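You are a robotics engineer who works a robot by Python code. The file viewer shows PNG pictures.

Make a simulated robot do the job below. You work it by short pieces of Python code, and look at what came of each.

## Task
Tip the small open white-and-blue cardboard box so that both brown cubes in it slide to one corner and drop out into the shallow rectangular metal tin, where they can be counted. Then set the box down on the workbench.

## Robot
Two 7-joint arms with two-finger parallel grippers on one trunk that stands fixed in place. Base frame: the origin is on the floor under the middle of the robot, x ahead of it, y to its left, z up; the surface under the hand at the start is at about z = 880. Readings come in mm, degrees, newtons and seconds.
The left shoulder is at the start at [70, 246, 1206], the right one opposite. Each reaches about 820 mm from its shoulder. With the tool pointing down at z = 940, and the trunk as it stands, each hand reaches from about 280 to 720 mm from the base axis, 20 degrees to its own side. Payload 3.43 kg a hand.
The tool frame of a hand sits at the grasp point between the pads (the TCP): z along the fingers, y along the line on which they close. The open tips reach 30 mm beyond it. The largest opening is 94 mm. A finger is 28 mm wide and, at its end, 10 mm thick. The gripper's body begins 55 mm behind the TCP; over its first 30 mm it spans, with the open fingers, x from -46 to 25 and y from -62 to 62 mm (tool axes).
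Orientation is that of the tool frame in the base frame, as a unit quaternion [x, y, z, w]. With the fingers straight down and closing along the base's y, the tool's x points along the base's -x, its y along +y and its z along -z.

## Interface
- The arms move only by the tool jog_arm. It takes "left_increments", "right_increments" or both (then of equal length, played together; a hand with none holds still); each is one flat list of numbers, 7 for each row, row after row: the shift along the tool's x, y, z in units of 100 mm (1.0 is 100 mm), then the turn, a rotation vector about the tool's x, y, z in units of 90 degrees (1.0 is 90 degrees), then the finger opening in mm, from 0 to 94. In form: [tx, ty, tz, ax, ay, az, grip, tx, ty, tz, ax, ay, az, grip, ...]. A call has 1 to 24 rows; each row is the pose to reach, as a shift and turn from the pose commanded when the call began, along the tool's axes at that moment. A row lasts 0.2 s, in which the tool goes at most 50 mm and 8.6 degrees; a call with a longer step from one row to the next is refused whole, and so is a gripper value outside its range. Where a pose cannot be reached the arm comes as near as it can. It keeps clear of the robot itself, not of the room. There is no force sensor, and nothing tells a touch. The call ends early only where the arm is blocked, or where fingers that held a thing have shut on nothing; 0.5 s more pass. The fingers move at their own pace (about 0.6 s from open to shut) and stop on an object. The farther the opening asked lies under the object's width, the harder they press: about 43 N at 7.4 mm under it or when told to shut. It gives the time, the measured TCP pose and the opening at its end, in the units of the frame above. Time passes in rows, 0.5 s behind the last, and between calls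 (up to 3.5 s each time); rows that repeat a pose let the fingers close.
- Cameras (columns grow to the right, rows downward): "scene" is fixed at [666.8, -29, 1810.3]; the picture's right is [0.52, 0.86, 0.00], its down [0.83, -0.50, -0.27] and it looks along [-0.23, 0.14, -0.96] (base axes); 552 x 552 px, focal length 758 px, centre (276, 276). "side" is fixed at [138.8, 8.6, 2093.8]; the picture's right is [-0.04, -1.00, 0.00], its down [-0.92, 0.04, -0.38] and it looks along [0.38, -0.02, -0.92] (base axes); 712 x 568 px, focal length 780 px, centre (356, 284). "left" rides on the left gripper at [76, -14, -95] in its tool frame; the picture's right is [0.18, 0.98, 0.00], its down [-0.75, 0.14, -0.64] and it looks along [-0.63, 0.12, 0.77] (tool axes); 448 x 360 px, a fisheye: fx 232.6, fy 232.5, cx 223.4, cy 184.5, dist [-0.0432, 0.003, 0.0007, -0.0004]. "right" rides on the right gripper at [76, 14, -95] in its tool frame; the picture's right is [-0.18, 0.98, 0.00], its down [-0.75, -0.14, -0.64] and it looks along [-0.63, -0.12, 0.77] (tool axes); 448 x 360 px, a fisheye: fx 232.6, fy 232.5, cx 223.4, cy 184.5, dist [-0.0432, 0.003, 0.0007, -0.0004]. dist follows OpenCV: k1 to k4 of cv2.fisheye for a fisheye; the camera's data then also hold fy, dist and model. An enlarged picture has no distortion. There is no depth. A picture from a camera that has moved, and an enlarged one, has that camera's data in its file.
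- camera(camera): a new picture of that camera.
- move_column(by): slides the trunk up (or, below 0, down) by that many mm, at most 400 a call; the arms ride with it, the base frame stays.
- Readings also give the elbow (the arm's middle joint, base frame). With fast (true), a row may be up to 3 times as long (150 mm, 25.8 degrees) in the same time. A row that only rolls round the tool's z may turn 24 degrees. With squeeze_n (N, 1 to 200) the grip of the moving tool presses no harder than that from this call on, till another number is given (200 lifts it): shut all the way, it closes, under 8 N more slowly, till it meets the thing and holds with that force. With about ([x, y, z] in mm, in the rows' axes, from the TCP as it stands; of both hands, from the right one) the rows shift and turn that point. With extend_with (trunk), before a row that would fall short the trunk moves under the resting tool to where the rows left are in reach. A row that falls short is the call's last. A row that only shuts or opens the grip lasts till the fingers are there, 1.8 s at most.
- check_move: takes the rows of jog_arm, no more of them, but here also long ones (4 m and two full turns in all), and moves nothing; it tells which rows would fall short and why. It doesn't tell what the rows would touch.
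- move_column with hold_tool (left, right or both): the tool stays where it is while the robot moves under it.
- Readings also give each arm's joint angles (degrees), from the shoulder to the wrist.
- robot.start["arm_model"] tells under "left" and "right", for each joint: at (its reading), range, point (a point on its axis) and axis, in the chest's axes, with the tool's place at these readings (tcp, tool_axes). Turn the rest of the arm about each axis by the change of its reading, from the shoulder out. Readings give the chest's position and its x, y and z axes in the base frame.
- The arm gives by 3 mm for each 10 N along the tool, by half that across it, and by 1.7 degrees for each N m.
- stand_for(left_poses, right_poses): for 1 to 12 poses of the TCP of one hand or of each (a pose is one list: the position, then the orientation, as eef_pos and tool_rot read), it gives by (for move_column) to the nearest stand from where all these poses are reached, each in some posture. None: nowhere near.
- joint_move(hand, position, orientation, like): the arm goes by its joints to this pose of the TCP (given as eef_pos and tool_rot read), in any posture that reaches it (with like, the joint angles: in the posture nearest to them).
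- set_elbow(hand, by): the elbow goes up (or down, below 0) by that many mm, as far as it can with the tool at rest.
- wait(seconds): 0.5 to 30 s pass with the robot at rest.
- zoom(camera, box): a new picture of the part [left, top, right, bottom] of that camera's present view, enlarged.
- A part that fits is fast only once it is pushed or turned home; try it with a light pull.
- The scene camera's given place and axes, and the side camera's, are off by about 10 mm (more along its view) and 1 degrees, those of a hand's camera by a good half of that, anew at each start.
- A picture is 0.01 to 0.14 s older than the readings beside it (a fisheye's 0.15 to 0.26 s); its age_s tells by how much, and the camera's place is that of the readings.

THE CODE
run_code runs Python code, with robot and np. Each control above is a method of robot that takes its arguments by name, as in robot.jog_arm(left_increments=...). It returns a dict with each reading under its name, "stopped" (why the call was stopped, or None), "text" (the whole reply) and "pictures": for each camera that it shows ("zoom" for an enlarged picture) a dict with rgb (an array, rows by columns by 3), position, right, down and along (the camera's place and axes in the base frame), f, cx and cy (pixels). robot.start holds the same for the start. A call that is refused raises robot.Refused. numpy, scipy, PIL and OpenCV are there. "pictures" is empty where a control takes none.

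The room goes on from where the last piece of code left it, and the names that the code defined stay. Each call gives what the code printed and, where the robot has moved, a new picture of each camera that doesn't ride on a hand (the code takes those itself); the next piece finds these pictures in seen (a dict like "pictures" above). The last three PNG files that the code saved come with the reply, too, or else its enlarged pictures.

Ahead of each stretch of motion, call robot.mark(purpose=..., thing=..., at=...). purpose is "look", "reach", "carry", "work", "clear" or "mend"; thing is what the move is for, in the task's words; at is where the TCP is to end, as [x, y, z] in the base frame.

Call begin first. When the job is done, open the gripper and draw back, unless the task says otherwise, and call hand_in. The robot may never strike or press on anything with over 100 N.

Request:
begin()

```text
The code runs in /workdir/runs/start0.
time_s: 0.0
left_eef_pos: [509.6, 193.7, 1263.0]
left_tool_rot: [-0.002, 1.0, -0.001, 0.001]
left_opening: 94.0
left_joint angles: [159.3, 15.0, 24.9, 83.0, 9.5, -101.0, 53.3]
left_elbow: [195.0, 310.8, 1460.8]
right_eef_pos: [553.2, -194.6, 1242.6]
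right_tool_rot: [0.0, 1.0, 0.001, 0.0]
right_opening: 94.0
right_joint angles: [147.4, 17.8, 33.3, 73.4, 116.5, 104.2, 171.7]
right_elbow: [242.9, -319.5, 1430.2]
trunk travel left (down, up): [-786.0, 54.0]
chest position: [-0.3, -0.2, 1205.7]
chest axes: [[1.0, 0.0004, -0.0001], [-0.0004, 1.0, 0.0], [0.0001, 0.0, 1.0]]
at 0 s; pictures: scene, side
```

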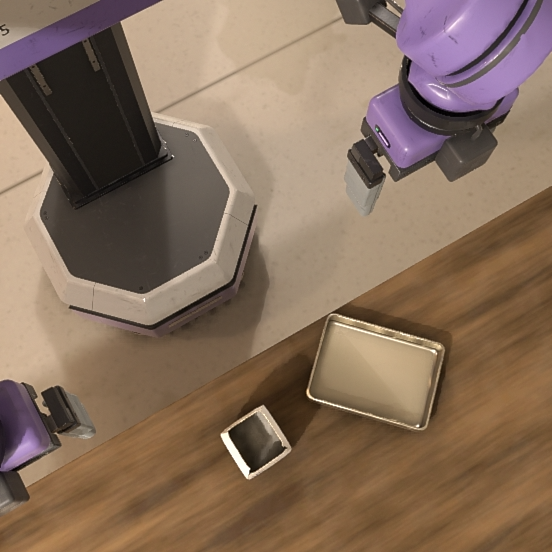

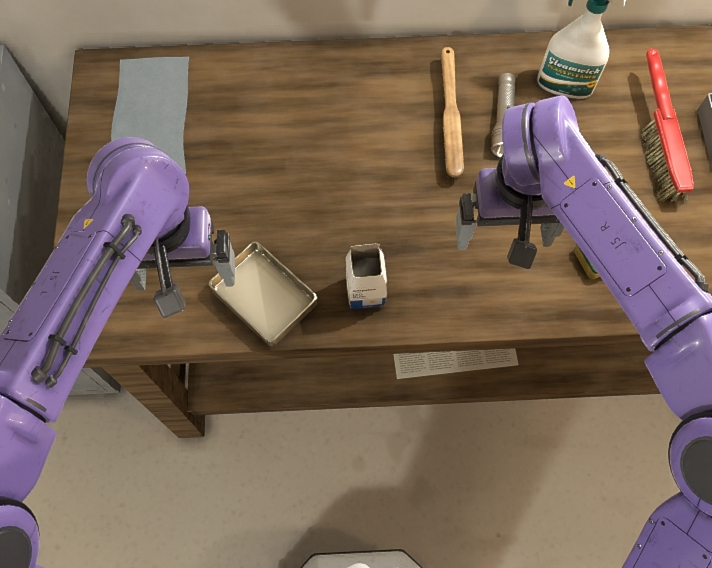

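```python
from PIL import Image
print(robot.start.keys())
import pprint
pprint.pprint(robot.start['arm_model'])
z1=robot.zoom(camera='scene',box=[206,392,306,492])['pictures']['zoom']
z2=robot.zoom(camera='side',box=[316,226,416,326])['pictures']['zoom']
z3=robot.zoom(camera='scene',box=[290,290,460,460])['pictures']['zoom']
for z in (z1,z2,z3):
    print({k:(v if k!='rgb' else v.shape) for k,v in z.items()})
print({c:{k:(v if k!='rgb' else v.shape) for k,v in z.items()} for c,z in robot.start['pictures'].items()})
```

```text
dict_keys(['stopped', 'text', 'time_s', 'left_eef_pos', 'left_tool_rot', 'left_opening', 'left_joint angles', 'left_elbow', 'right_eef_pos', 'right_tool_rot', 'right_opening', 'right_joint angles', 'right_elbow', 'trunk travel left (down, up)', 'chest position', 'chest axes', 'pictures', 'arm_model'])
{'left': {'at': [159.31, 14.98, 24.94, 82.97, 9.53, -101.04, 53.3],
          'axis': [[0.0, -1.0, 0.0],
                   [-0.9356, 0.0, 0.3531],
                   [-0.3411, -0.2584, -0.9038],
                   [0.3117, 0.876, -0.3681],
                   [-0.9219, 0.3726, 0.106],
                   [-0.6943, -0.5178, 0.4997],
                   [-0.0006, 0.0, 1.0]],
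          'point': [[69.8, 177.1, 0.1],
                    [69.8, 246.3, 0.1],
                    [99.5, 268.7, 78.6],
                    [194.9, 309.0, 255.3],
                    [300.4, 278.2, 271.3],
                    [510.1, 193.5, 247.2],
                    [510.1, 193.5, 192.2]],
          'range': [[-66.0, 170.0],
                    [-23.0, 147.0],
                    [-147.0, 147.0],
                    [2.0, 144.0],
                    [-164.0, 164.0],
                    [-164.0, 164.0],
                    [-172.0, 172.0]],
          'slides': [False, False, False, False, False, False, False],
          'tcp': [510.2, 193.5, 57.2],
          'tool_axes': [[-1.0, -0.0005, -0.0006],
                        [-0.0005, 1.0, 0.0],
                        [0.0006, 0.0, -1.0]]},
 'right': {'at': [147.43, 17.84, 33.33, 73.36, 116.47, 104.23, 171.72],
           'axis': [[0.0, -1.0, 0.0],
                    [0.8428, 0.0, -0.5382],
                    [0.5123, -0.3064, 0.8023],
                    [-0.3253, 0.7954, 0.5114],
                    [0.9082, 0.4134, -0.0653],
                    [0.1246, 0.8574, -0.4994],
                    [0.0003, 0.0009, -1.0]],
           'point': [[69.8, -177.1, 0.1],
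                     [69.8, -246.3, 0.1],
                     [114.3, -272.9, 69.8],
                     [241.7, -319.5, 223.2],
                     [346.8, -288.4, 241.7],
                     [553.3, -194.3, 226.8],
                     [553.3, -194.3, 171.8]],
           'range': [[-66.0, 170.0],
                     [-23.0, 147.0],
                     [-147.0, 147.0],
                     [2.0, 144.0],
                     [-164.0, 164.0],
                     [-164.0, 164.0],
                     [-172.0, 172.0]],
           'slides': [False, False, False, False, False, False, False],
           'tcp': [553.4, -194.2, 36.8],
           'tool_axes': [[-1.0, -0.0002, -0.0003],
                         [-0.0002, 1.0, 0.0009],
                         [0.0003, 0.0009, -1.0]]}}
{'position': array([ 666.8,  -29. , 1810.3]), 'right': array([0.5167, 0.8562, 0.    ]), 'down': array([ 0.8253, -0.498 , -0.2662]), 'along': array([-0.2279,  0.1375, -0.9639]), 'f': 4185.8, 'cx': 386.4, 'cy': -640.3, 'age_s': 0.124, 'rgb': (552, 552, 3)}
{'position': array([ 138.8,    8.6, 2093.8]), 'right': array([-0.0443, -0.999 ,  0.    ]), 'down': array([-0.9228,  0.0409, -0.3832]), 'along': array([ 0.3828, -0.017 , -0.9237]), 'f': 4432.0, 'cx': 299.2, 'cy': 329.4, 'age_s': 0.101, 'rgb': (568, 712, 3)}
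{'position': array([ 666.8,  -29. , 1810.3]), 'right': array([0.5167, 0.8562, 0.    ]), 'down': array([ 0.8253, -0.498 , -0.2662]), 'along': array([-0.2279,  0.1375, -0.9639]), 'f': 2462.3, 'cx': -45.5, 'cy': -45.5, 'age_s': 0.124, 'rgb': (552, 552, 3)}
{'scene': {'position': array([ 666.8,  -29. , 1810.3]), 'right': array([0.5167, 0.8562, 0.    ]), 'down': array([ 0.8253, -0.498 , -0.2662]), 'along': array([-0.2279,  0.1375, -0.9639]), 'f': 758.3, 'cx': 276.0, 'cy': 276.0, 'age_s': 0.124, 'rgb': (552, 552, 3)}, 'right': {'position': array([ 477.5, -178.5, 1337.4]), 'right': array([1.845e-01, 9.828e-01, 4.000e-04]), 'down': array([ 0.7534, -0.1417,  0.6422]), 'along': array([ 0.6312, -0.1182, -0.7665]), 'f': 232.6, 'cx': 223.4, 'cy': 184.5, 'fy': 232.5, 'dist': array([-0.0432,  0.003 ,  0.0007, -0.0004]), 'model': 'fisheye', 'age_s': 0.193, 'rgb': (360, 448, 3)}, 'left': {'position': array([ 434. ,  178.4, 1358.8]), 'right': array([-0.1859,  0.9825,  0.0019]), 'down': array([0.7536, 0.1413, 0.6419]), 'along': array([ 0.6304,  0.1207, -0.7668]), 'f': 232.6, 'cx': 223.4, 'cy': 184.5, 'fy': 232.5, 'dist': array([-0.0432,  0.003 ,  0.0007, -0.0004]), 'model': 'fisheye', 'age_s': 0.229, 'rgb': (360, 448, 3)}, 'side': {'position': array([ 138.8,    8.6, 2093.8]), 'right': array([-0.0443, -0.999 ,  0.    ]), 'down': array([-0.9228,  0.0409, -0.3832]), 'along': array([ 0.3828, -0.017 , -0.9237]), 'f': 780.3, 'cx': 356.0, 'cy': 284.0, 'age_s': 0.101, 'rgb': (568, 712, 3)}}
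at 0 s; pictures: 002_zoom.png, 003_zoom.png, 004_zoom.png
```

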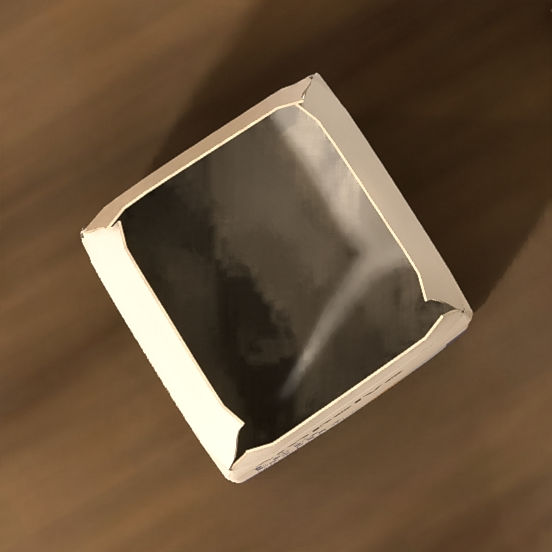

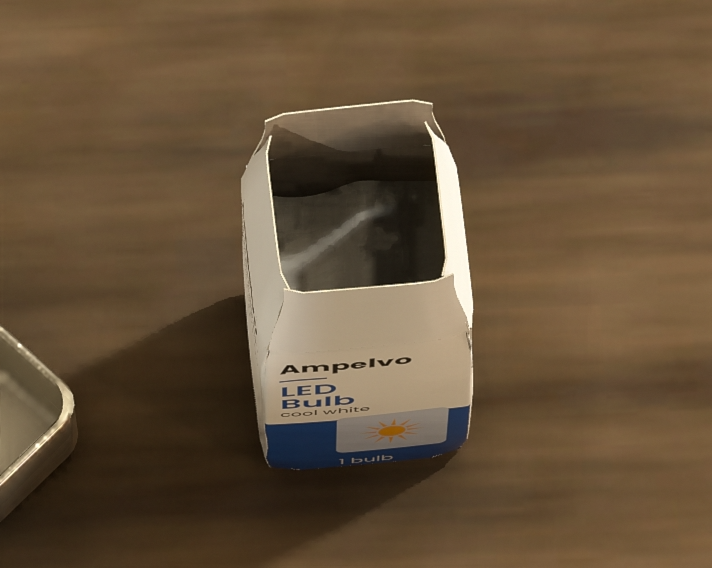

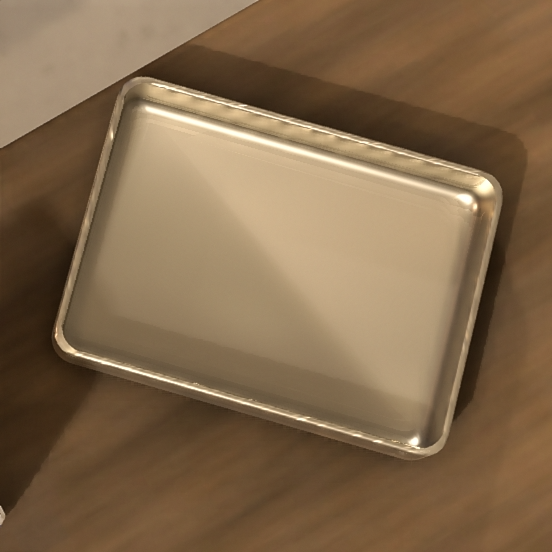

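```python
def bright(rgb,g=0.5):
    return (255*(rgb/255.)**g).astype(np.uint8)
Image.fromarray(bright(z1['rgb'])).resize((1104,1104),Image.BICUBIC).save('a.png')
cl=robot.camera(camera='left')['pictures']['left']
cr=robot.camera(camera='right')['pictures']['right']
Image.fromarray(np.hstack([cl['rgb'],cr['rgb']])).resize((1792,720),Image.BICUBIC).save('b.png')
Image.fromarray(bright(z2['rgb'])).resize((1424,1136),Image.BICUBIC).save('c.png')
```

```text
at 0 s; pictures: a.png, b.png, c.png
```

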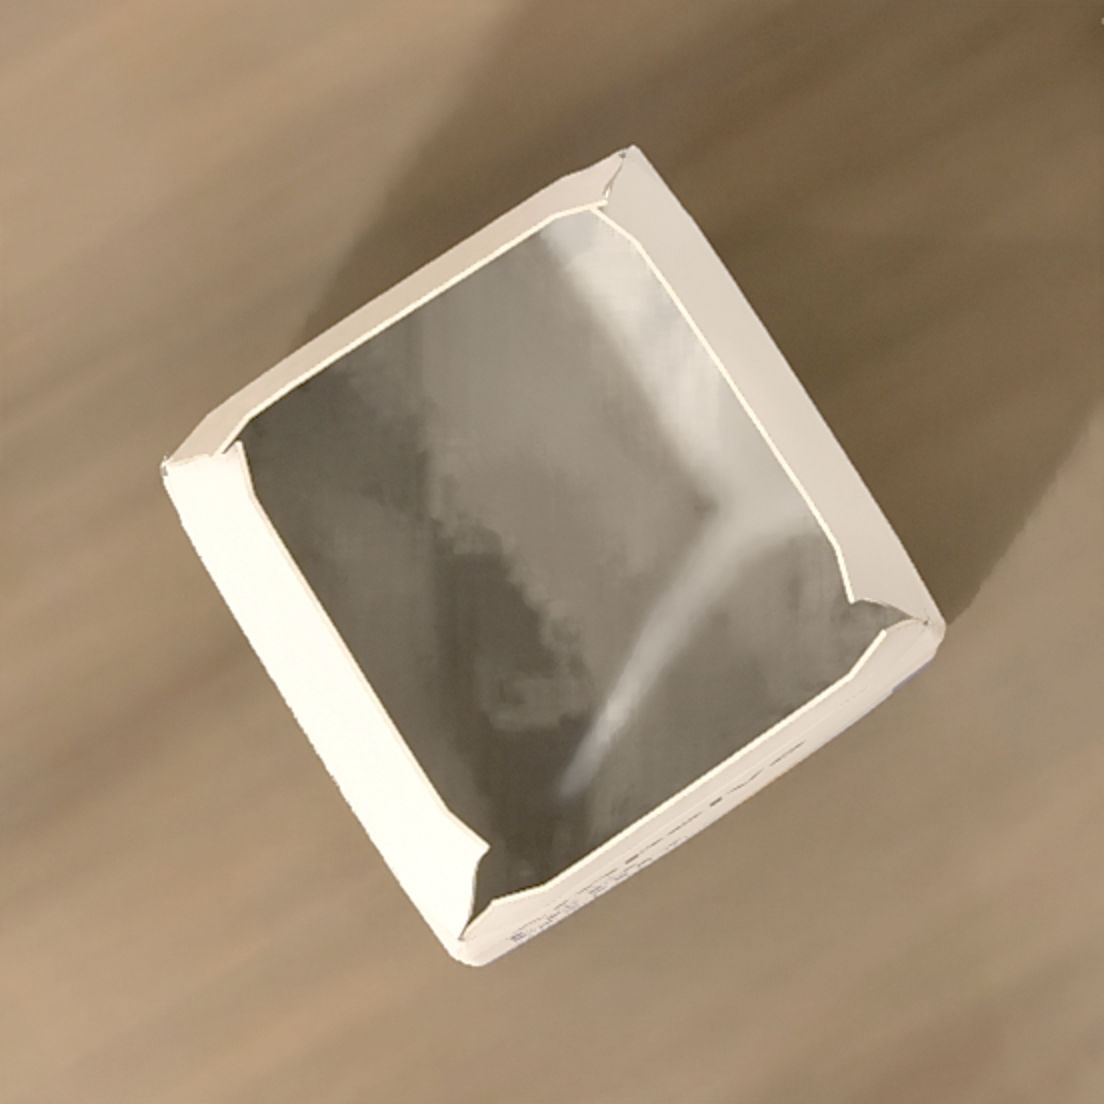

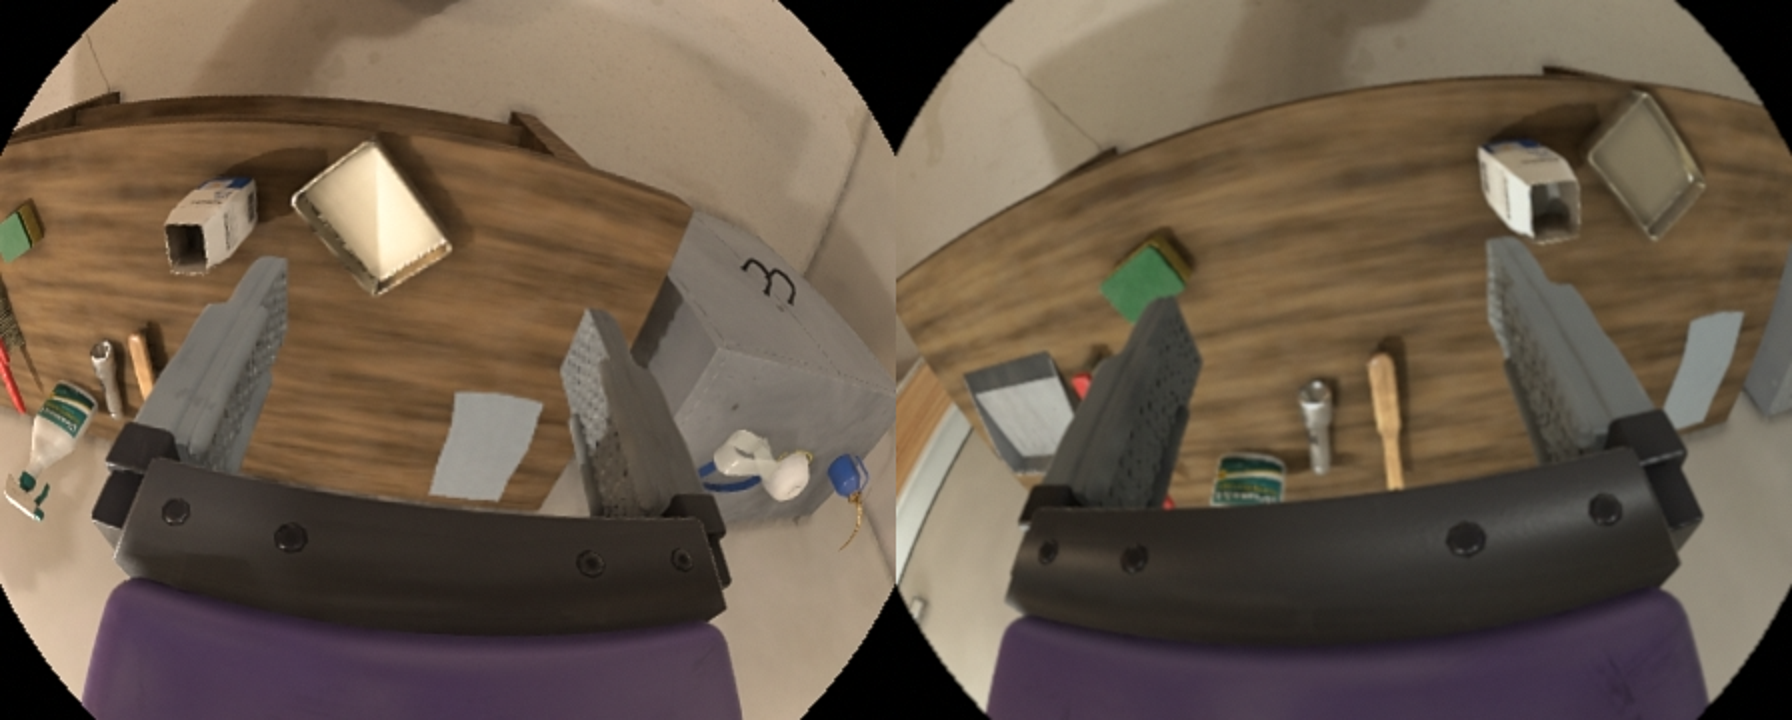

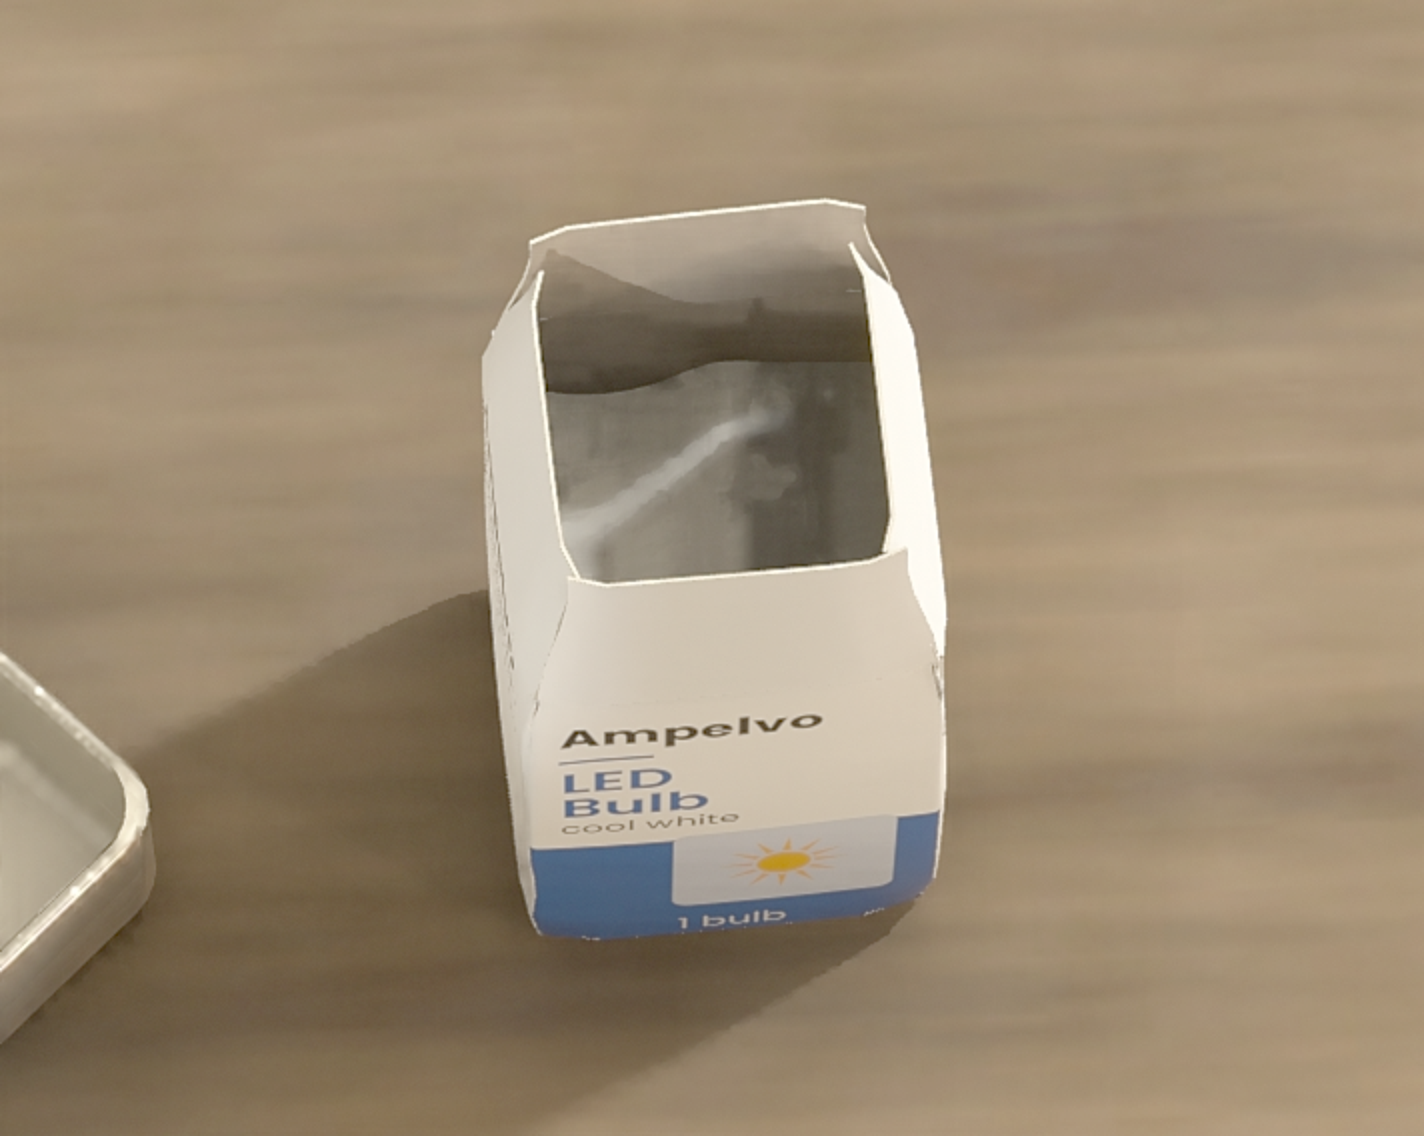

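```python
zl=robot.zoom(camera='left',box=[65,78,145,148])['pictures']['zoom']
zr=robot.zoom(camera='right',box=[277,60,357,130])['pictures']['zoom']
for z in (zl,zr):
    print({k:(v if k!='rgb' else v.shape) for k,v in z.items()})
Image.fromarray(bright(zl['rgb'],0.7)).resize((zl['rgb'].shape[1]*2,zl['rgb'].shape[0]*2),Image.BICUBIC).save('a.png')
Image.fromarray(bright(zr['rgb'],0.7)).resize((zr['rgb'].shape[1]*2,zr['rgb'].shape[0]*2),Image.BICUBIC).save('b.png')
def ray(c,u,v):
    d=c['along']+c['right']*(u-c['cx'])/c['f']+c['down']*(v-c['cy'])/c.get('fy',c['f'])
    return c['position'],d/np.linalg.norm(d)
def onz(c,u,v,z):
    p,d=ray(c,u,v); return p+d*(z-p[2])/d[2]
def tri(*rs):
    A=np.zeros((3,3));b=np.zeros(3)
    for p,d in rs:
        M=np.eye(3)-np.outer(d,d);A+=M;b+=M@p
    x=np.linalg.solve(A,b)
    return x.round(1),[round(float(np.linalg.norm(np.cross(x-p,d))),1) for p,d in rs]
def proj(c,P):
    d=np.array(P)-c['position']
    return np.array([c['cx']+c['f']*(d@c['right'])/(d@c['along']),c['cy']+c.get('fy',c['f'])*(d@c['down'])/(d@c['along'])])
# shoulder corners; scene 2x / side 2x
pairs={'near-left shoulder':((628,152),(535,712)),'near-right shoulder':((163,466),(940,660)),'far-left shoulder':((935,622),(492,338)),'far right sh':((462,945),(895,290)),
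'near flap left':((606,203),(569,577)),'near flap right':((220,453),(907,549)),'far flap left':((884,630),(531,243)),'far flap right':((492,900),(864,206)),
'streak end':((618,716),(725,430)),'blob':((530,700),(770,478))}
for k,(a,b) in pairs.items():
    print(k,tri(ray(z1,a[0]/2,a[1]/2),ray(z2,b[0]/2,b[1]/2)))
print('bottom near',onz(z2,538/2,937/2,880),onz(z2,930/2,900/2,880))
z4=robot.zoom(camera='side',box=[195,230,335,360])['pictures']['zoom']
Image.fromarray(z4['rgb']).save('c.png')
```

```text
{'position': array([ 434. ,  178.4, 1358.8]), 'right': array([-0.1859,  0.9825,  0.0019]), 'down': array([0.7536, 0.1413, 0.6419]), 'along': array([ 0.6304,  0.1207, -0.7668]), 'f': 772.6, 'cx': 722.9, 'cy': 530.9, 'age_s': 0.229, 'rgb': (448, 448, 3)}
{'position': array([ 477.5, -178.5, 1337.4]), 'right': array([1.845e-01, 9.828e-01, 4.000e-04]), 'down': array([ 0.7534, -0.1417,  0.6422]), 'along': array([ 0.6312, -0.1182, -0.7665]), 'f': 856.1, 'cx': -205.8, 'cy': 632.9, 'age_s': 0.193, 'rgb': (448, 448, 3)}
near-left shoulder (array([ 5.889e+02, -7.000e-01,  9.904e+02]), [2.2, 2.2])
near-right shoulder (array([592. , -54.7, 995.3]), [2.7, 2.7])
far-left shoulder (array([642.5,   2.2, 994.4]), [1.4, 1.4])
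far right sh (array([645. , -52.1, 999.3]), [2.2, 2.2])
near flap left (array([ 595. ,   -5.8, 1022. ]), [1.9, 1.9])
near flap right (array([ 596.2,  -49.2, 1023.7]), [3.1, 3.1])
far flap left (array([ 641.7,   -3.4, 1026. ]), [1.4, 1.4])
far flap right (array([ 643.8,  -47. , 1028.9]), [2.2, 2.2])
streak end (array([633.8, -28.7, 980. ]), [2.1, 2.1])
blob (array([628. , -35. , 976.2]), [1.8, 1.8])
bottom near [598.18025055  -2.95661192 880.        ] [601.42639471 -60.60497616 880.        ]
at 0 s; pictures: a.png, b.png, c.png
```

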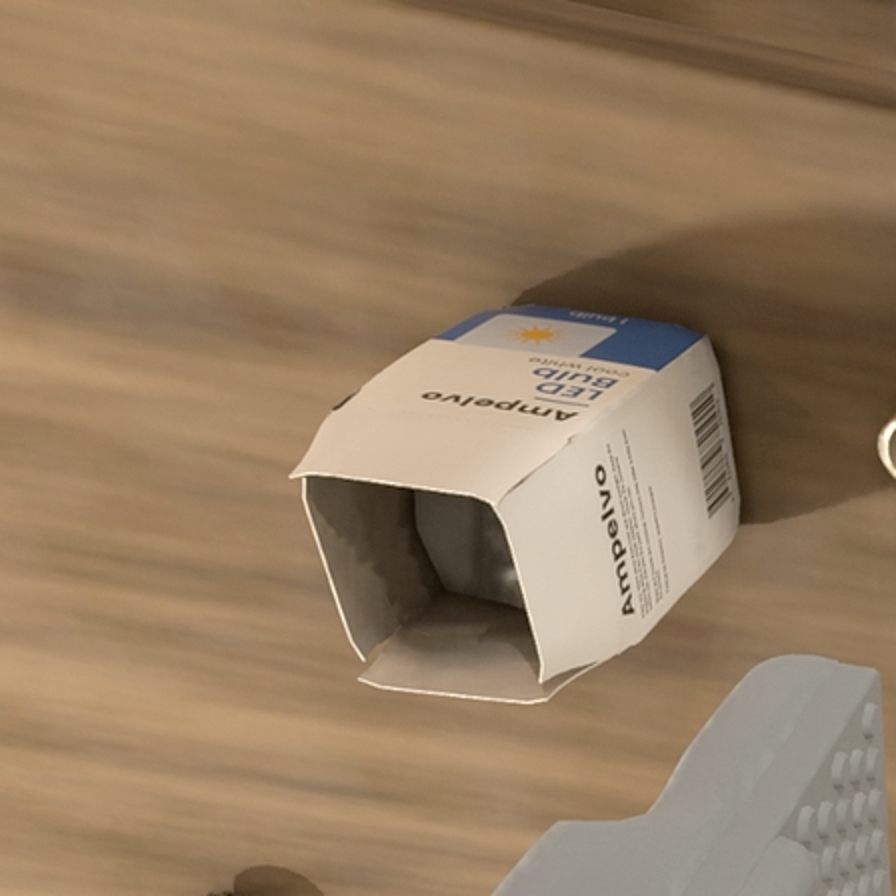

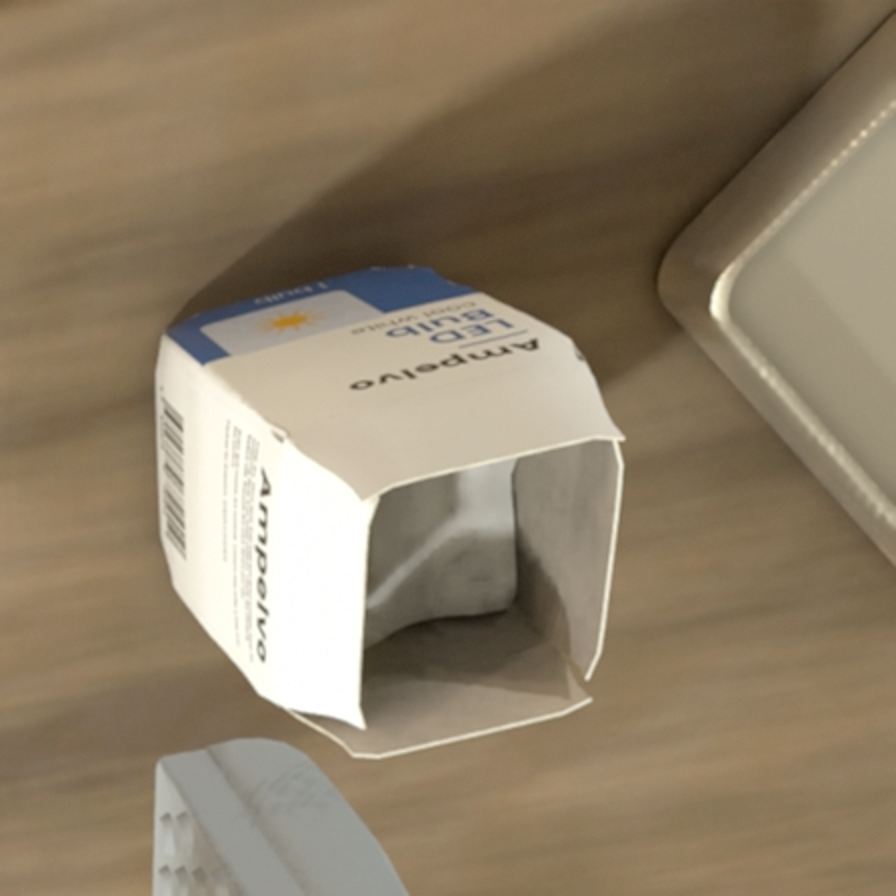

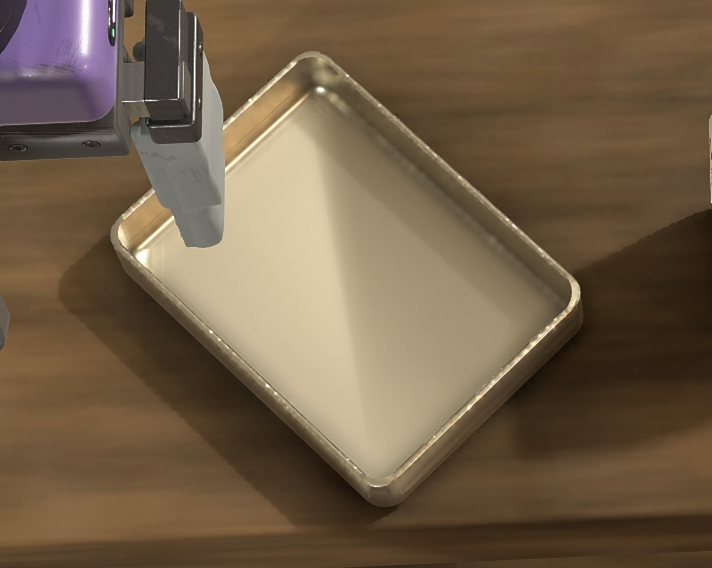

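```python
zl2=robot.zoom(camera='left',box=[135,58,235,158])['pictures']['zoom']
zr2=robot.zoom(camera='right',box=[333,38,423,128])['pictures']['zoom']
Image.fromarray(zl2['rgb']).resize((896,896),Image.BICUBIC).save('a.png')
Image.fromarray(zr2['rgb']).resize((896,896),Image.BICUBIC).save('b.png')
hp={'near flap left':((497,503),(624,438)),'near flap right':((291,476),(364,498)),'far flap left':((548,699),(591,699)),'far flap right':((359,680),(355,755)),'near-left shoulder':((575,438),(578,352)),'near-right shoulder':((338,402),(280,432))}
for k,(a,b) in hp.items():
    r=[ray(zl,a[0]/2,a[1]/2),ray(zr,b[0]/2,b[1]/2)]
    s=pairs[k]
    print(k,tri(*r),tri(*r,ray(z1,s[0][0]/2,s[0][1]/2),ray(z2,s[1][0]/2,s[1][1]/2)))
```

```text
near flap left (array([ 597.3,   -9.8, 1005.7]), [3.0, 3.0]) (array([ 596.5,   -7.5, 1009.2]), [2.3, 5.2, 4.8, 3.5])
near flap right (array([ 599.7,  -54.6, 1004.9]), [3.2, 3.2]) (array([ 598.2,  -51.7, 1009.5]), [2.5, 5.7, 6.1, 3.8])
far flap left (array([ 646.5,   -6.8, 1005.9]), [2.8, 2.8]) (array([ 644.7,   -4.9, 1010.1]), [2.1, 5.0, 4.8, 3.9])
far flap right (array([ 649.9,  -51.6, 1005.6]), [2.7, 2.7]) (array([ 647.4,  -49.2, 1011. ]), [2.3, 5.3, 5.7, 4.4])
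near-left shoulder (array([591.5,  -5.2, 973.7]), [3.8, 3.8]) (array([590.5,  -2.7, 977.7]), [3.2, 5.9, 5.2, 3.2])
near-right shoulder (array([595. , -60.2, 972.2]), [2.7, 2.7]) (array([593.8, -57.4, 977.9]), [1.7, 5.8, 5.9, 4.9])
at 0 s; pictures: a.png, b.png
```

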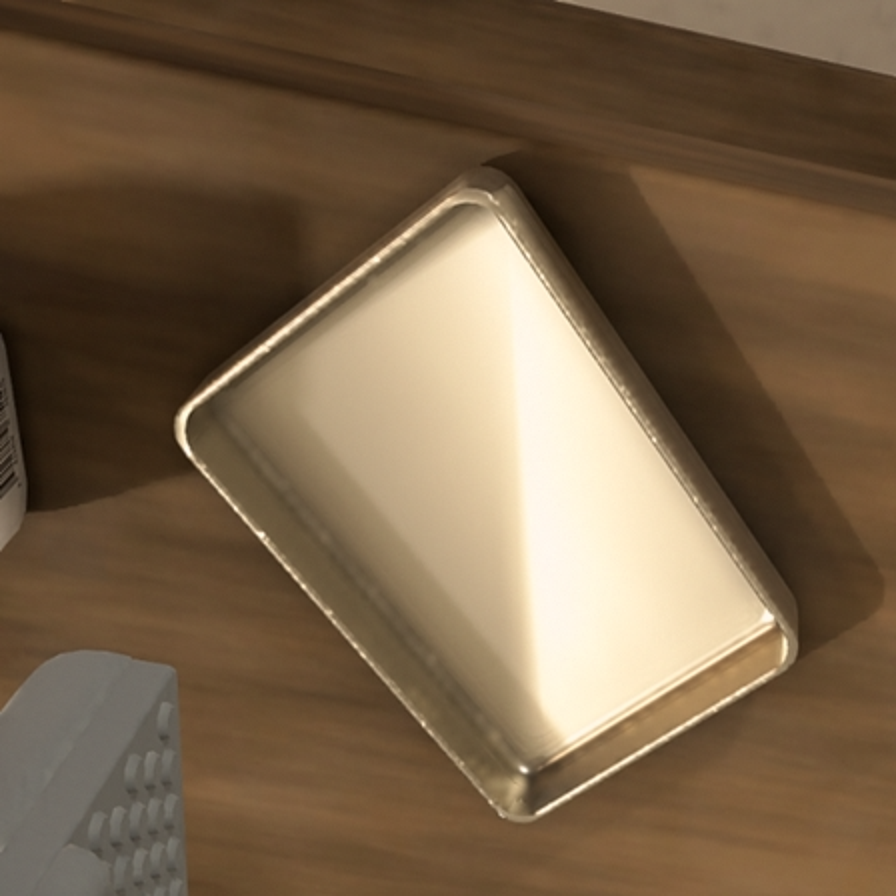

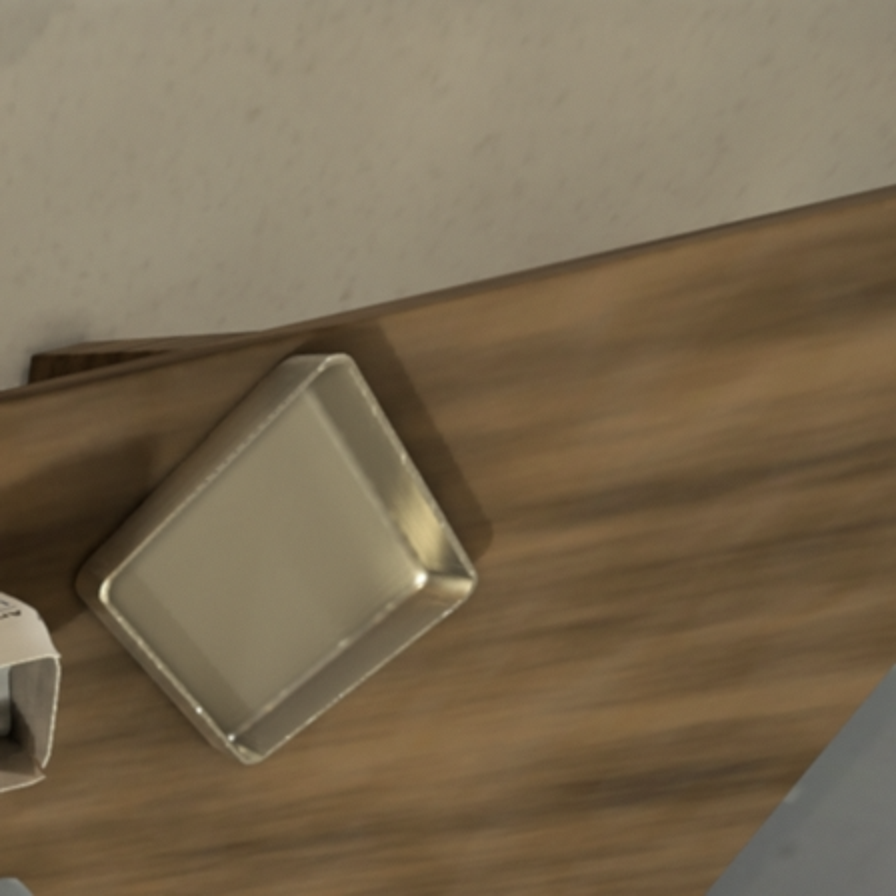

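```python
from scipy.spatial.transform import Rotation as R, Slerp
from scipy.optimize import least_squares
obs=[]
for k,(a,b) in hp.items():
    obs+= [(k,'left',zl,a[0]/2,a[1]/2),(k,'right',zr,b[0]/2,b[1]/2)]
for k,(a,b) in pairs.items():
    obs+= [(k,'scene',z1,a[0]/2,a[1]/2),(k,'side',z2,b[0]/2,b[1]/2)]
obs+=[('far right sh','right',zr,265/2,698/2),('far-left shoulder','left',zl,622/2,650/2)]
tin={'tin near':((130,82),(380,485),(487,192),(339,357)),'tin right':((58,351),(577,290),(180,428),(103,595)),'tin far':((437,453),(312,54),(520,818),(251,760)),'tin left':((495,181),(114,235),(792,657),(474,584))}
for k,(a,b,c,d) in tin.items():
    obs+=[(k,'scene',z3,*a),(k,'side',z4,*b),(k,'left',zl2,c[0]/2,c[1]/2),(k,'right',zr2,d[0]/2,d[1]/2)]
obs+=[('sun','side',z2,783/2,862/2),('sun','left',zl,536/2,334/2),('sun','right',zr,286/2,322/2)]
obs+=[('1b','side',z2,683/2,922/2),('1b','left',zl,623/2,322/2),('1b','right',zr,325/2,286/2)]
obs+=[('blueL','side',z2,531/2,849/2),('blueL','left',zl,657/2,371/2),('blueL','right',zr,478/2,297/2)]
obs+=[('blueR','side',z2,940/2,812/2),('blueR','left',zl,434/2,338/2),('blueR','right',zr,203/2,365/2)]
cams=['scene','side','left','right']
def adj(c,x):
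    B=np.stack([c['right'],c['down'],c['along']],1)
    B2=B@R.from_rotvec(np.radians(x[3:])).as_matrix()
    d=dict(c);d['position']=c['position']+B@x[:3];d['right'],d['down'],d['along']=B2.T
    return d
def bundle(obs):
    names=sorted(set(o[0] for o in obs))
    P0=np.array([tri(*[ray(o[2],o[3],o[4]) for o in obs if o[0]==n])[0] for n in names])
    sig=np.array([[6,6,10,.6,.6,.6]]*2+[[3,3,4,.35,.35,.35]]*2)
    def res(x):
        C=x[:24].reshape(4,6);P=x[24:].reshape(-1,3);r=[(C/sig).ravel()]
        for n,cn,c,u,v in obs:
            p,d=ray(adj(c,C[cams.index(cn)]),u,v)
            r.append(np.cross(P[names.index(n)]-p,d)/0.6)
        return np.concatenate(r)
    s=least_squares(res,np.r_[np.zeros(24),P0.ravel()])
    return dict(zip(cams,s.x[:24].reshape(4,6))),dict(zip(names,s.x[24:].reshape(-1,3))),s
CC,PP,s=bundle(obs)
np.set_printoptions(precision=2,suppress=True,linewidth=160)
print(s.cost);pprint.pprint(CC);pprint.pprint(PP)
c=adj(z2,CC['side'])
for u,v in ((590,938),(875,914)):
    p,d=ray(c,u/2,v/2)
    print([ (x,(p+d*(x-p[0])/d[0])) for x in (590,593,596)])
sd=adj(robot.start['pictures']['side'],CC['side'])
print('edge',onz(sd,130,357,880),onz(sd,620,336,880),'sponge',onz(sd,585,265,880))
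sc=adj(robot.start['pictures']['scene'],CC['scene'])
print('edge',onz(sc,32,486,880),onz(sc,550,187,880))
```

```text
35.56512556184317
{'left': array([-0.94, -2.98, -2.71, -0.04,  0.07, -0.2 ]),
 'right': array([ 2.72,  0.92,  0.48, -0.15, -0.17,  0.3 ]),
 'scene': array([ -3.42,   5.51, -17.31,   0.17,  -0.12,  -0.58]),
 'side': array([-2.74, -0.98, 10.45, -0.22,  0.24,  0.33])}
{'1b': array([590.07, -25.95, 895.62]),
 'blob': array([631.36, -39.82, 957.9 ]),
 'blueL': array([590.1 ,  -4.65, 927.67]),
 'blueR': array([592.81, -61.57, 926.95]),
 'far flap left': array([ 645.34,   -7.4 , 1009.  ]),
 'far flap right': array([ 648.26,  -51.96, 1009.39]),
 'far right sh': array([649.82, -58.05, 975.06]),
 'far-left shoulder': array([645.93,  -1.89, 977.73]),
 'near flap left': array([ 596.77,  -10.08, 1008.63]),
 'near flap right': array([ 598.68,  -54.38, 1008.45]),
 'near-left shoulder': array([590.77,  -5.11, 977.12]),
 'near-right shoulder': array([594.31, -60.01, 976.68]),
 'streak end': array([637.34, -33.41, 961.59]),
 'sun': array([590.74, -40.34, 915.64]),
 'tin far': array([705.3 , 148.12, 915.46]),
 'tin left': array([633.64, 220.36, 919.27]),
 'tin near': array([532.08, 124.22, 918.15]),
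 'tin right': array([604.05,  49.92, 917.42])}
[(590, array([590.  , -12.59, 890.2 ])), (593, array([593.  , -12.75, 882.17])), (596, array([596.  , -12.91, 874.14]))]
[(590, array([590.  , -53.52, 894.48])), (593, array([593.  , -53.96, 886.48])), (596, array([596.  , -54.39, 878.48]))]
edge [529.23 352.74 880.  ] [ 524.54 -440.06  880.  ] sponge [ 652.53 -403.7   880.  ]
edge [ 523.1  -288.01  880.  ] [525.87 476.49 880.  ]
at 0 s; pictures: none, as the robot has not moved
```

```python
AM=robot.start['arm_model'];CH=np.array(robot.start['chest position'])
def fk(h,q,full=False,ch=None):
    ch=CH if ch is None else ch
    m=AM[h];Rm=np.eye(3);t=np.zeros(3);pts=[];axs=[]
    for i in range(7):
        a=np.array(m['axis'][i]);p=np.array(m['point'][i])
        pts.append(Rm@p+t+ch);axs.append(Rm@a)
        Ri=R.from_rotvec(a/np.linalg.norm(a)*np.radians(q[i]-m['at'][i])).as_matrix()
        t=t+Rm@(p-Ri@p);Rm=Rm@Ri
    P=Rm@np.array(m['tcp'])+t+ch;T=Rm@np.array(m['tool_axes']).T
    return (P,T,np.array(pts),np.array(axs)) if full else (P,T)
def ik(h,q,P,T,ch=None,n=30):
    q=np.array(q,float);rg=np.array(AM[h]['range'])
    for _ in range(n):
        p,t,pts,ax=fk(h,q,True,ch)
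        e=np.r_[(P-p)/200,R.from_matrix(T@t.T).as_rotvec()]
        if np.linalg.norm(e)<1e-4:break
        J=np.vstack([np.cross(ax,p-pts).T/200,ax.T])
        dq=J.T@np.linalg.solve(J@J.T+1e-4*np.eye(6),e)
        q=np.clip(q+np.degrees(dq)*min(1,0.3/np.abs(dq).max()),rg[:,0],rg[:,1])
    return q,np.linalg.norm(e)
def Rz(a):return R.from_euler('z',a,degrees=True).as_matrix()
def Ry(a):return R.from_euler('y',a,degrees=True).as_matrix()
Tdown=np.diag([-1.,1,-1])
def toolR(pitch,yaw): return Rz(yaw)@Ry(-(90-pitch))@Tdown
BOX=np.array([620,-31.5,882.]);YAW=3.3;TIN=np.array([618.8,135.6])
def line(A,B,n):
    sl=Slerp([0,1],R.from_matrix([A[1],B[1]]))
    return [(A[0]+(B[0]-A[0])*s,sl(s).as_matrix()) for s in np.linspace(0,1,n+1)[1:]]
def boxR(theta,h,cdir): # corner at heading cdir in box frame is tipped toward heading h
    return Rz(h)@Ry(theta)@Rz(-cdir)
def trial(hand,pitch,cdir,h,ch=None,verbose=True):
    Tb=toolR(pitch,0);gb=np.array([-8,0,55.])
    G=(BOX+Rz(YAW)@gb,Rz(YAW)@Tb)
    pre=(G[0]-G[1][:,2]*80,G[1])
    q=AM[hand]['at'];S=fk(hand,q,ch=ch)
    lip=Rz(cdir)@np.array([33,0,127.])
    L=np.r_[TIN-30*Rz(h)[:2,0],925]
    keys=[('pre',pre),('G',G)]
    for th in (60,90,120,150,165):
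        B=boxR(th,h,cdir);l=L+[0,0,{60:80,90:15}.get(th,0)]
        keys.append((th,(l+B@(gb-lip),B@Tb)))
    cur=S
    for n,k in keys:
        mx=0;me=0
        for P,T in line(cur,k,20):
            q2,e=ik(hand,q,P,T,ch);mx=max(mx,np.abs(q2-q).max());me=max(me,e);q=q2
        cur=k
        print(n,q.round(0),'step',round(mx,1),'err',round(me,3),'tcp',k[0].round(0),'z',k[1][:,2],'elb',fk(hand,q,True,ch)[2][3].round(0))
for a in [('left',30,-45,-125),('left',30,45,90),('right',30,45,115),('right',30,-45,-100)]:
    print(a);trial(*a)
```

```text
('left', 30, -45, -125)
pre [ 129.  -23.   35.  101. -105.  -63.  163.] step 26.0 err 0.093 tcp [543. -36. 977.] z [ 0.86  0.05 -0.5 ] elb [ 286.  117. 1351.]
G [ 116.  -23.   27.   84. -110.  -56.  155.] step 1.0 err 0.0 tcp [612. -32. 937.] z [ 0.86  0.05 -0.5 ] elb [ 317.  121. 1295.]
60 [ 129.   14.    9.   84. -164.   14.   47.] step 12.0 err 0.0 tcp [ 678.  230. 1002.] z [ 0.57 -0.25 -0.78] elb [ 308.  313. 1359.]
90 [ 128.   -3.    3.   95. -153.  -23.   54.] step 2.0 err 0.0 tcp [673. 222. 979.] z [ 0.79  0.06 -0.61] elb [ 316.  230. 1359.]
120 [ 125.  -23.   -1.   99. -127.  -54.   51.] step 2.0 err 0.0 tcp [656. 199. 994.] z [ 0.93  0.25 -0.28] elb [ 305.  134. 1334.]
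150 [ 115.  -23.    4.   96. -110.  -96.   43.] step 2.1 err 0.0 tcp [ 633.  165. 1007.] z [0.95 0.29 0.13] elb [ 323.  131. 1292.]
165 [ 107.  -23.    3.   91. -104. -116.   43.] step 1.0 err 0.0 tcp [ 621.  148. 1005.] z [0.92 0.24 0.32] elb [ 332.  131. 1257.]
('left', 30, 45, 90)
pre [ 129.  -23.   35.  101. -105.  -63.  163.] step 26.0 err 0.093 tcp [543. -36. 977.] z [ 0.86  0.05 -0.5 ] elb [ 286.  117. 1351.]
G [ 116.  -23.   27.   84. -110.  -56.  155.] step 1.0 err 0.0 tcp [612. -32. 937.] z [ 0.86  0.05 -0.5 ] elb [ 317.  121. 1295.]
60 [123.   7.  40.  93. -92. -38. 172.] step 2.1 err 0.023 tcp [ 613.   24. 1002.] z [ 0.61 -0.13 -0.78] elb [ 325.  262. 1345.]
90 [  86.   37.   77.   98. -123.  -35.  172.] step 5.5 err 0.037 tcp [613.  34. 979.] z [ 0.61 -0.5  -0.61] elb [ 317.  398. 1182.]
120 [  71.   48.   88.   97. -134.   -3.  171.] step 1.6 err 0.0 tcp [613.  63. 994.] z [ 0.61 -0.74 -0.28] elb [ 275.  440. 1135.]
150 [  59.   50.   95.   91. -137.   32.  168.] step 1.8 err 0.0 tcp [ 613.  103. 1007.] z [ 0.61 -0.78  0.13] elb [ 251.  448. 1100.]
165 [  54.   47.   96.   85. -139.   49.  169.] step 0.9 err 0.0 tcp [ 613.  124. 1005.] z [ 0.61 -0.72  0.32] elb [ 247.  439. 1080.]
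('right', 30, 45, 115)
pre [ -1. -15. 147. 114. 164. -73.  37.] step 116.7 err 1.528 tcp [543. -36. 977.] z [ 0.86  0.05 -0.5 ] elb [  92. -155.  931.]
G [ 13.  -9. 147.  96. 164. -66.  45.] step 1.0 err 0.26 tcp [612. -32. 937.] z [ 0.86  0.05 -0.5 ] elb [ 158. -186.  935.]
60 [ 35. -23. 147.  75. 164. -90. -47.] step 6.7 err 0.7 tcp [ 661.   32. 1002.] z [ 0.61  0.14 -0.78] elb [ 239. -118. 1007.]
90 [ 38. -23. 147.  65. 164. -88. -40.] step 0.6 err 0.672 tcp [657.  41. 979.] z [ 0.77 -0.19 -0.61] elb [ 249. -118. 1016.]
120 [ 45. -23. 132.  51. 157. -96. -32.] step 1.2 err 0.102 tcp [645.  67. 994.] z [ 0.87 -0.41 -0.28] elb [ 265. -113. 1036.]
150 [  56.  -23.  103.   27.  164. -106.  -23.] step 2.3 err 0.438 tcp [ 627.  104. 1007.] z [ 0.88 -0.45  0.13] elb [ 284. -107. 1067.]
165 [ 55. -23.  89.   2. 154. -86. -12.] step 37.4 err 1.091 tcp [ 618.  123. 1005.] z [ 0.86 -0.39  0.32] elb [ 278. -106. 1059.]
('right', 30, -45, -100)
pre [ -1. -15. 147. 114. 164. -73.  37.] step 116.7 err 1.528 tcp [543. -36. 977.] z [ 0.86  0.05 -0.5 ] elb [  92. -155.  931.]
G [ 13.  -9. 147.  96. 164. -66.  45.] step 1.0 err 0.26 tcp [612. -32. 937.] z [ 0.86  0.05 -0.5 ] elb [ 158. -186.  935.]
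60 [ 64. -23. 147.  30. 164. -96. 152.] step 6.1 err 1.704 tcp [ 633.  247. 1002.] z [ 0.63  0.02 -0.78] elb [ 314. -118. 1113.]
90 [ 43. -23. 147.  50. 164. -63. 146.] step 1.7 err 1.659 tcp [631. 237. 979.] z [ 0.69  0.39 -0.61] elb [ 266. -118. 1033.]
120 [ 30. -23. 147.  67. 164. -36. 141.] step 1.4 err 0.916 tcp [626. 208. 994.] z [ 0.73  0.62 -0.28] elb [ 221. -118.  993.]
150 [ 29. -10. 139.  69. 164.   0. 172.] step 13.8 err 0.577 tcp [ 619.  169. 1007.] z [0.74 0.66 0.13] elb [ 225. -177.  970.]
165 [ 24. -13. 146.  65. 164.  20. 172.] step 1.0 err 0.243 tcp [ 615.  148. 1005.] z [0.73 0.6  0.32] elb [ 205. -163.  962.]
at 0 s; pictures: none, as the robot has not moved
```

```python
PITCH=25;Tb=toolR(PITCH,0);gb=np.array([-10,0,58.])
def grid(xs,ys,zs):return np.array(np.meshgrid(xs,ys,zs)).reshape(3,-1).T
ls=np.linspace
hand_pts=np.vstack([grid(ls(-46,25,12),ls(-62,62,22),ls(-110,-55,10)),grid(ls(-14,14,4),[-48,-29,29,48],ls(-55,30,15)),grid(ls(60,105,6),ls(-32,4,5),ls(-130,-84,6)),
   np.array([[55*np.cos(a),55*np.sin(a),z] for a in ls(0,6.28,30) for z in ls(-230,-110,14)])])
box_pts=np.vstack([grid(ls(-29,29,11),ls(-29,29,11),ls(0,127,30))])
TH=44.5;RIM=917
def tin_clear(W):
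    l=(W-np.r_[TIN,0])@Rz(TH)
    d=np.abs(l[:,:2])-[74,55]
    sd_=np.linalg.norm(np.maximum(d,0),axis=1)+np.minimum(d.max(1),0)
    dist=np.hypot(np.maximum(np.abs(sd_)-2,0),np.maximum(W[:,2]-RIM,0))
    return dist.min()
def table_clear(W):return np.hypot(np.maximum(522-W[:,0],0),np.maximum(W[:,2]-882,0)).min()
def clear(P,T):
    H=P+hand_pts@T.T;B=T@Tb.T;Bp=P+(box_pts-gb)@B.T
    return np.array([tin_clear(H),table_clear(H),tin_clear(Bp),table_clear(Bp)]).round(0)
from scipy.interpolate import PchipInterpolator as PC
HF=-122
lipb=Rz(-45)@np.array([33,0,127.])
hfun=PC([0,30,60,85,105,180],[YAW-45,-56,-90,-115,HF,HF])
lipz=PC([80,90,100,110,120,135,150,170],[944,936,929,922,917,914,917,926])
lipd=PC([80,120,170],[32,27,15])
def pour_pose(th):
    B=boxR(th,float(hfun(th)),-45)
    L=np.r_[TIN-float(lipd(th))*Rz(HF)[:2,0],float(lipz(th))]
    return L+B@(gb-lipb),B@Tb
G=(BOX+Rz(YAW)@gb,Rz(YAW)@Tb)
PRE=(G[0]-G[1][:,2]*85,G[1])
def ik_j2(P,T,q0,j2):
    def f(x):
        q=np.insert(x,1,j2);p,t=fk('left',q)
        return np.r_[(P-p)/200,R.from_matrix(T@t.T).as_rotvec()]
    s=least_squares(f,np.delete(q0,1));return np.insert(s.x,1,j2),s.cost
for j2 in (0,15,30,45):
    q,cst=ik_j2(*PRE,np.array([110,j2,60,100,-80,-60,150.]),j2)
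    print('PRE',q.round(0),round(cst,5),fk('left',q,True)[2][3])
    for P,T in line(PRE,G,5):q,e=ik('left',q,P,T)
    print(' G',q.round(0),clear(*G))
    for P,T in line(G,pour_pose(80),20):q,e=ik('left',q,P,T)
    for th in range(80,171,10):
        P,T=pour_pose(th);q,e=ik('left',q,P,T)
        if j2==30 or th%30==20:print('  ',th,q.round(0),round(e,3),P.round(0),clear(P,T))
```

```text
PRE [ 104.    0.   54.  102. -118.  -97.  157.] 0.0 [ 354.89  222.14 1257.62]
 G [  98.   -2.   50.   84. -127.  -81.  148.] [28. 27. 46.  0.]
   80 [ 129.    1.    4.   96. -146.  -15.   54.] 0.0 [657. 235. 971.] [ 5. 33. 10. 32.]
   110 [ 128.  -15.    1.  100. -138.  -41.   53.] 0.0 [655. 207. 983.] [19. 47. 12. 32.]
   140 [ 120.  -23.    5.   99. -114.  -79.   42.] 0.0 [632. 170. 993.] [19. 47. 23. 27.]
   170 [ 108.  -23.    8.   92. -102. -119.   38.] 0.0 [ 606.  129. 1001.] [ 8. 31. 17. 43.]
PRE [  63.   15.   90.  103. -147. -110.  127.] 0.00019 [ 325.18  292.35 1074.68]
 G [  67.   11.   86.   84. -151.  -91.  122.] [28. 27. 46.  0.]
   80 [ 105.   43.   54.   96. -119.  -52.   -5.] 0.0 [657. 235. 971.] [ 5. 33. 10. 32.]
   110 [ 104.   36.   51.  100. -139.  -70.    1.] 0.0 [655. 207. 983.] [19. 47. 12. 32.]
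   140 [  97.   25.   48.   99. -143. -104.    9.] 0.0 [632. 170. 993.] [19. 47. 23. 27.]
   170 [  89.   16.   45.   92. -145. -133.    9.] 0.0 [ 606.  129. 1001.] [ 8. 31. 17. 43.]
PRE [  63.   30.   90.  115. -155.  -92.  119.] 0.04349 [ 305.93  365.14 1084.81]
 G [  64.   11.   89.   84. -154.  -91.  120.] [28. 27. 46.  0.]
   80 [ 101.   45.   60.   96. -119.  -54.   -7.] 0.0 [657. 235. 971.] [ 5. 33. 10. 32.]
   90 [ 101.   43.   58.   97. -127.  -57.   -8.] 0.0 [661. 226. 976.] [12. 37. 11. 46.]
   100 [ 101.   41.   57.   98. -135.  -62.   -6.] 0.0 [660. 217. 980.] [17. 42. 12. 39.]
   110 [ 100.   38.   56.  100. -140.  -72.   -2.] 0.0 [655. 207. 983.] [19. 47. 12. 32.]
   120 [  98.   35.   55.  101. -143.  -83.    2.] 0.0 [648. 196. 986.] [23. 52. 15. 28.]
   130 [  96.   31.   53.  100. -145.  -94.    4.] 0.0 [641. 184. 989.] [21. 49. 21. 26.]
   140 [  94.   28.   53.   99. -146. -105.    6.] 0.0 [632. 170. 993.] [19. 47. 23. 27.]
   150 [  91.   24.   52.   98. -147. -115.    6.] 0.0 [624. 157. 997.] [17. 45. 20. 31.]
   160 [  89.   21.   51.   95. -148. -123.    6.] 0.0 [615. 143. 999.] [12. 41. 18. 36.]
   170 [  86.   18.   49.   92. -150. -131.    5.] 0.0 [ 606.  129. 1001.] [ 8. 31. 17. 43.]
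PRE [  63.   45.   90.  125. -161.  -74.  112.] 0.16101 [ 270.63  429.83 1103.34]
 G [  62.   11.   91.   84. -155.  -91.  118.] [28. 27. 46.  0.]
   80 [  99.   46.   63.   96. -119.  -56.   -8.] 0.0 [657. 235. 971.] [ 5. 33. 10. 32.]
   110 [  98.   40.   58.  100. -140.  -73.   -4.] 0.0 [655. 207. 983.] [19. 47. 12. 32.]
   140 [  92.   29.   55.   99. -148. -105.    4.] 0.0 [632. 170. 993.] [19. 47. 23. 27.]
   170 [  85.   19.   51.   92. -153. -130.    3.] 0.0 [ 606.  129. 1001.] [ 8. 31. 17. 43.]
at 0 s; pictures: none, as the robot has not moved
```

```python
PRE=(G[0]-G[1][:,2]*90,G[1])
qpre,cst=ik_j2(*PRE,np.array([90,10,70,100,-130,-100,140.]),9)
print(qpre,cst,fk('left',qpre,True)[2][3],PRE[0])
q0=np.array(AM['left']['at'])
open_pts=np.vstack([hand_pts,grid(ls(-14,14,4),[-62,-47,47,62],ls(-55,30,15))])
from scipy.spatial import cKDTree
kd=cKDTree(BOX+box_pts@Rz(YAW).T)
for s_ in ls(0,1,11):
    P,T=fk('left',q0+(qpre-q0)*s_);H=P+open_pts@T.T
    print(round(s_,1),P.round(0),T[:,2],round(kd.query(H)[0].min()),round(tin_clear(H)),round(table_clear(H)))
def rows_from(cur,poses,grips):
    out=[]
    if np.isscalar(grips):grips=[grips]*len(poses)
    for (P,T),g in zip(poses,grips):
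        out+=list(cur[1].T@(P-cur[0])/100)+list(R.from_matrix(cur[1].T@T).as_rotvec(degrees=True)/90)+[g]
    return [float(v) for v in out]
S0=(np.array(robot.start['left_eef_pos']),R.from_quat(robot.start['left_tool_rot']).as_matrix())
r=robot.check_move(left_increments=rows_from(S0,line(S0,PRE,4)+[G,(G[0]+[0,0,70],G[1])]+[pour_pose(t) for t in (80,100,120,140,160)],94))
print(r['text'])
print(robot.stand_for(left_poses=[[float(v) for v in np.r_[P,R.from_matrix(T).as_quat()]] for P,T in [PRE,G]+[pour_pose(t) for t in (80,120,160)]])['text'])
```

```text
[  88.11    9.     67.6   103.12 -126.39 -107.8   147.81] 1.5747106823095097e-16 [ 359.23  264.27 1184.96] [528.58 -36.77 978.04]
0.0 [ 510.  193. 1263.] [ 0.  0. -1.] 270 316 351
0.1 [ 520.  203. 1211.] [-0.03  0.21 -0.98] 227 251 286
0.2 [ 530.  207. 1165.] [-0.01  0.4  -0.92] 202 197 231
0.3 [ 542.  205. 1126.] [ 0.07  0.53 -0.84] 180 151 184
0.4 [ 553.  193. 1090.] [ 0.19  0.61 -0.77] 145 110 144
0.5 [ 563.  171. 1057.] [ 0.33  0.63 -0.7 ] 104 75 110
0.6 [ 569.  139. 1027.] [ 0.48  0.59 -0.65] 63 54 81
0.7 [ 569.  100. 1003.] [ 0.63  0.5  -0.6 ] 27 26 61
0.8 [562.  55. 985.] [ 0.75  0.37 -0.55] 5 34 51
0.9 [548.   8. 977.] [ 0.84  0.21 -0.5 ] 6 47 54
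1.0 [529. -37. 978.] [ 0.9   0.05 -0.42] 29 63 71
every row is in reach
by: 0.0
at 0 s; pictures: scene, side
```

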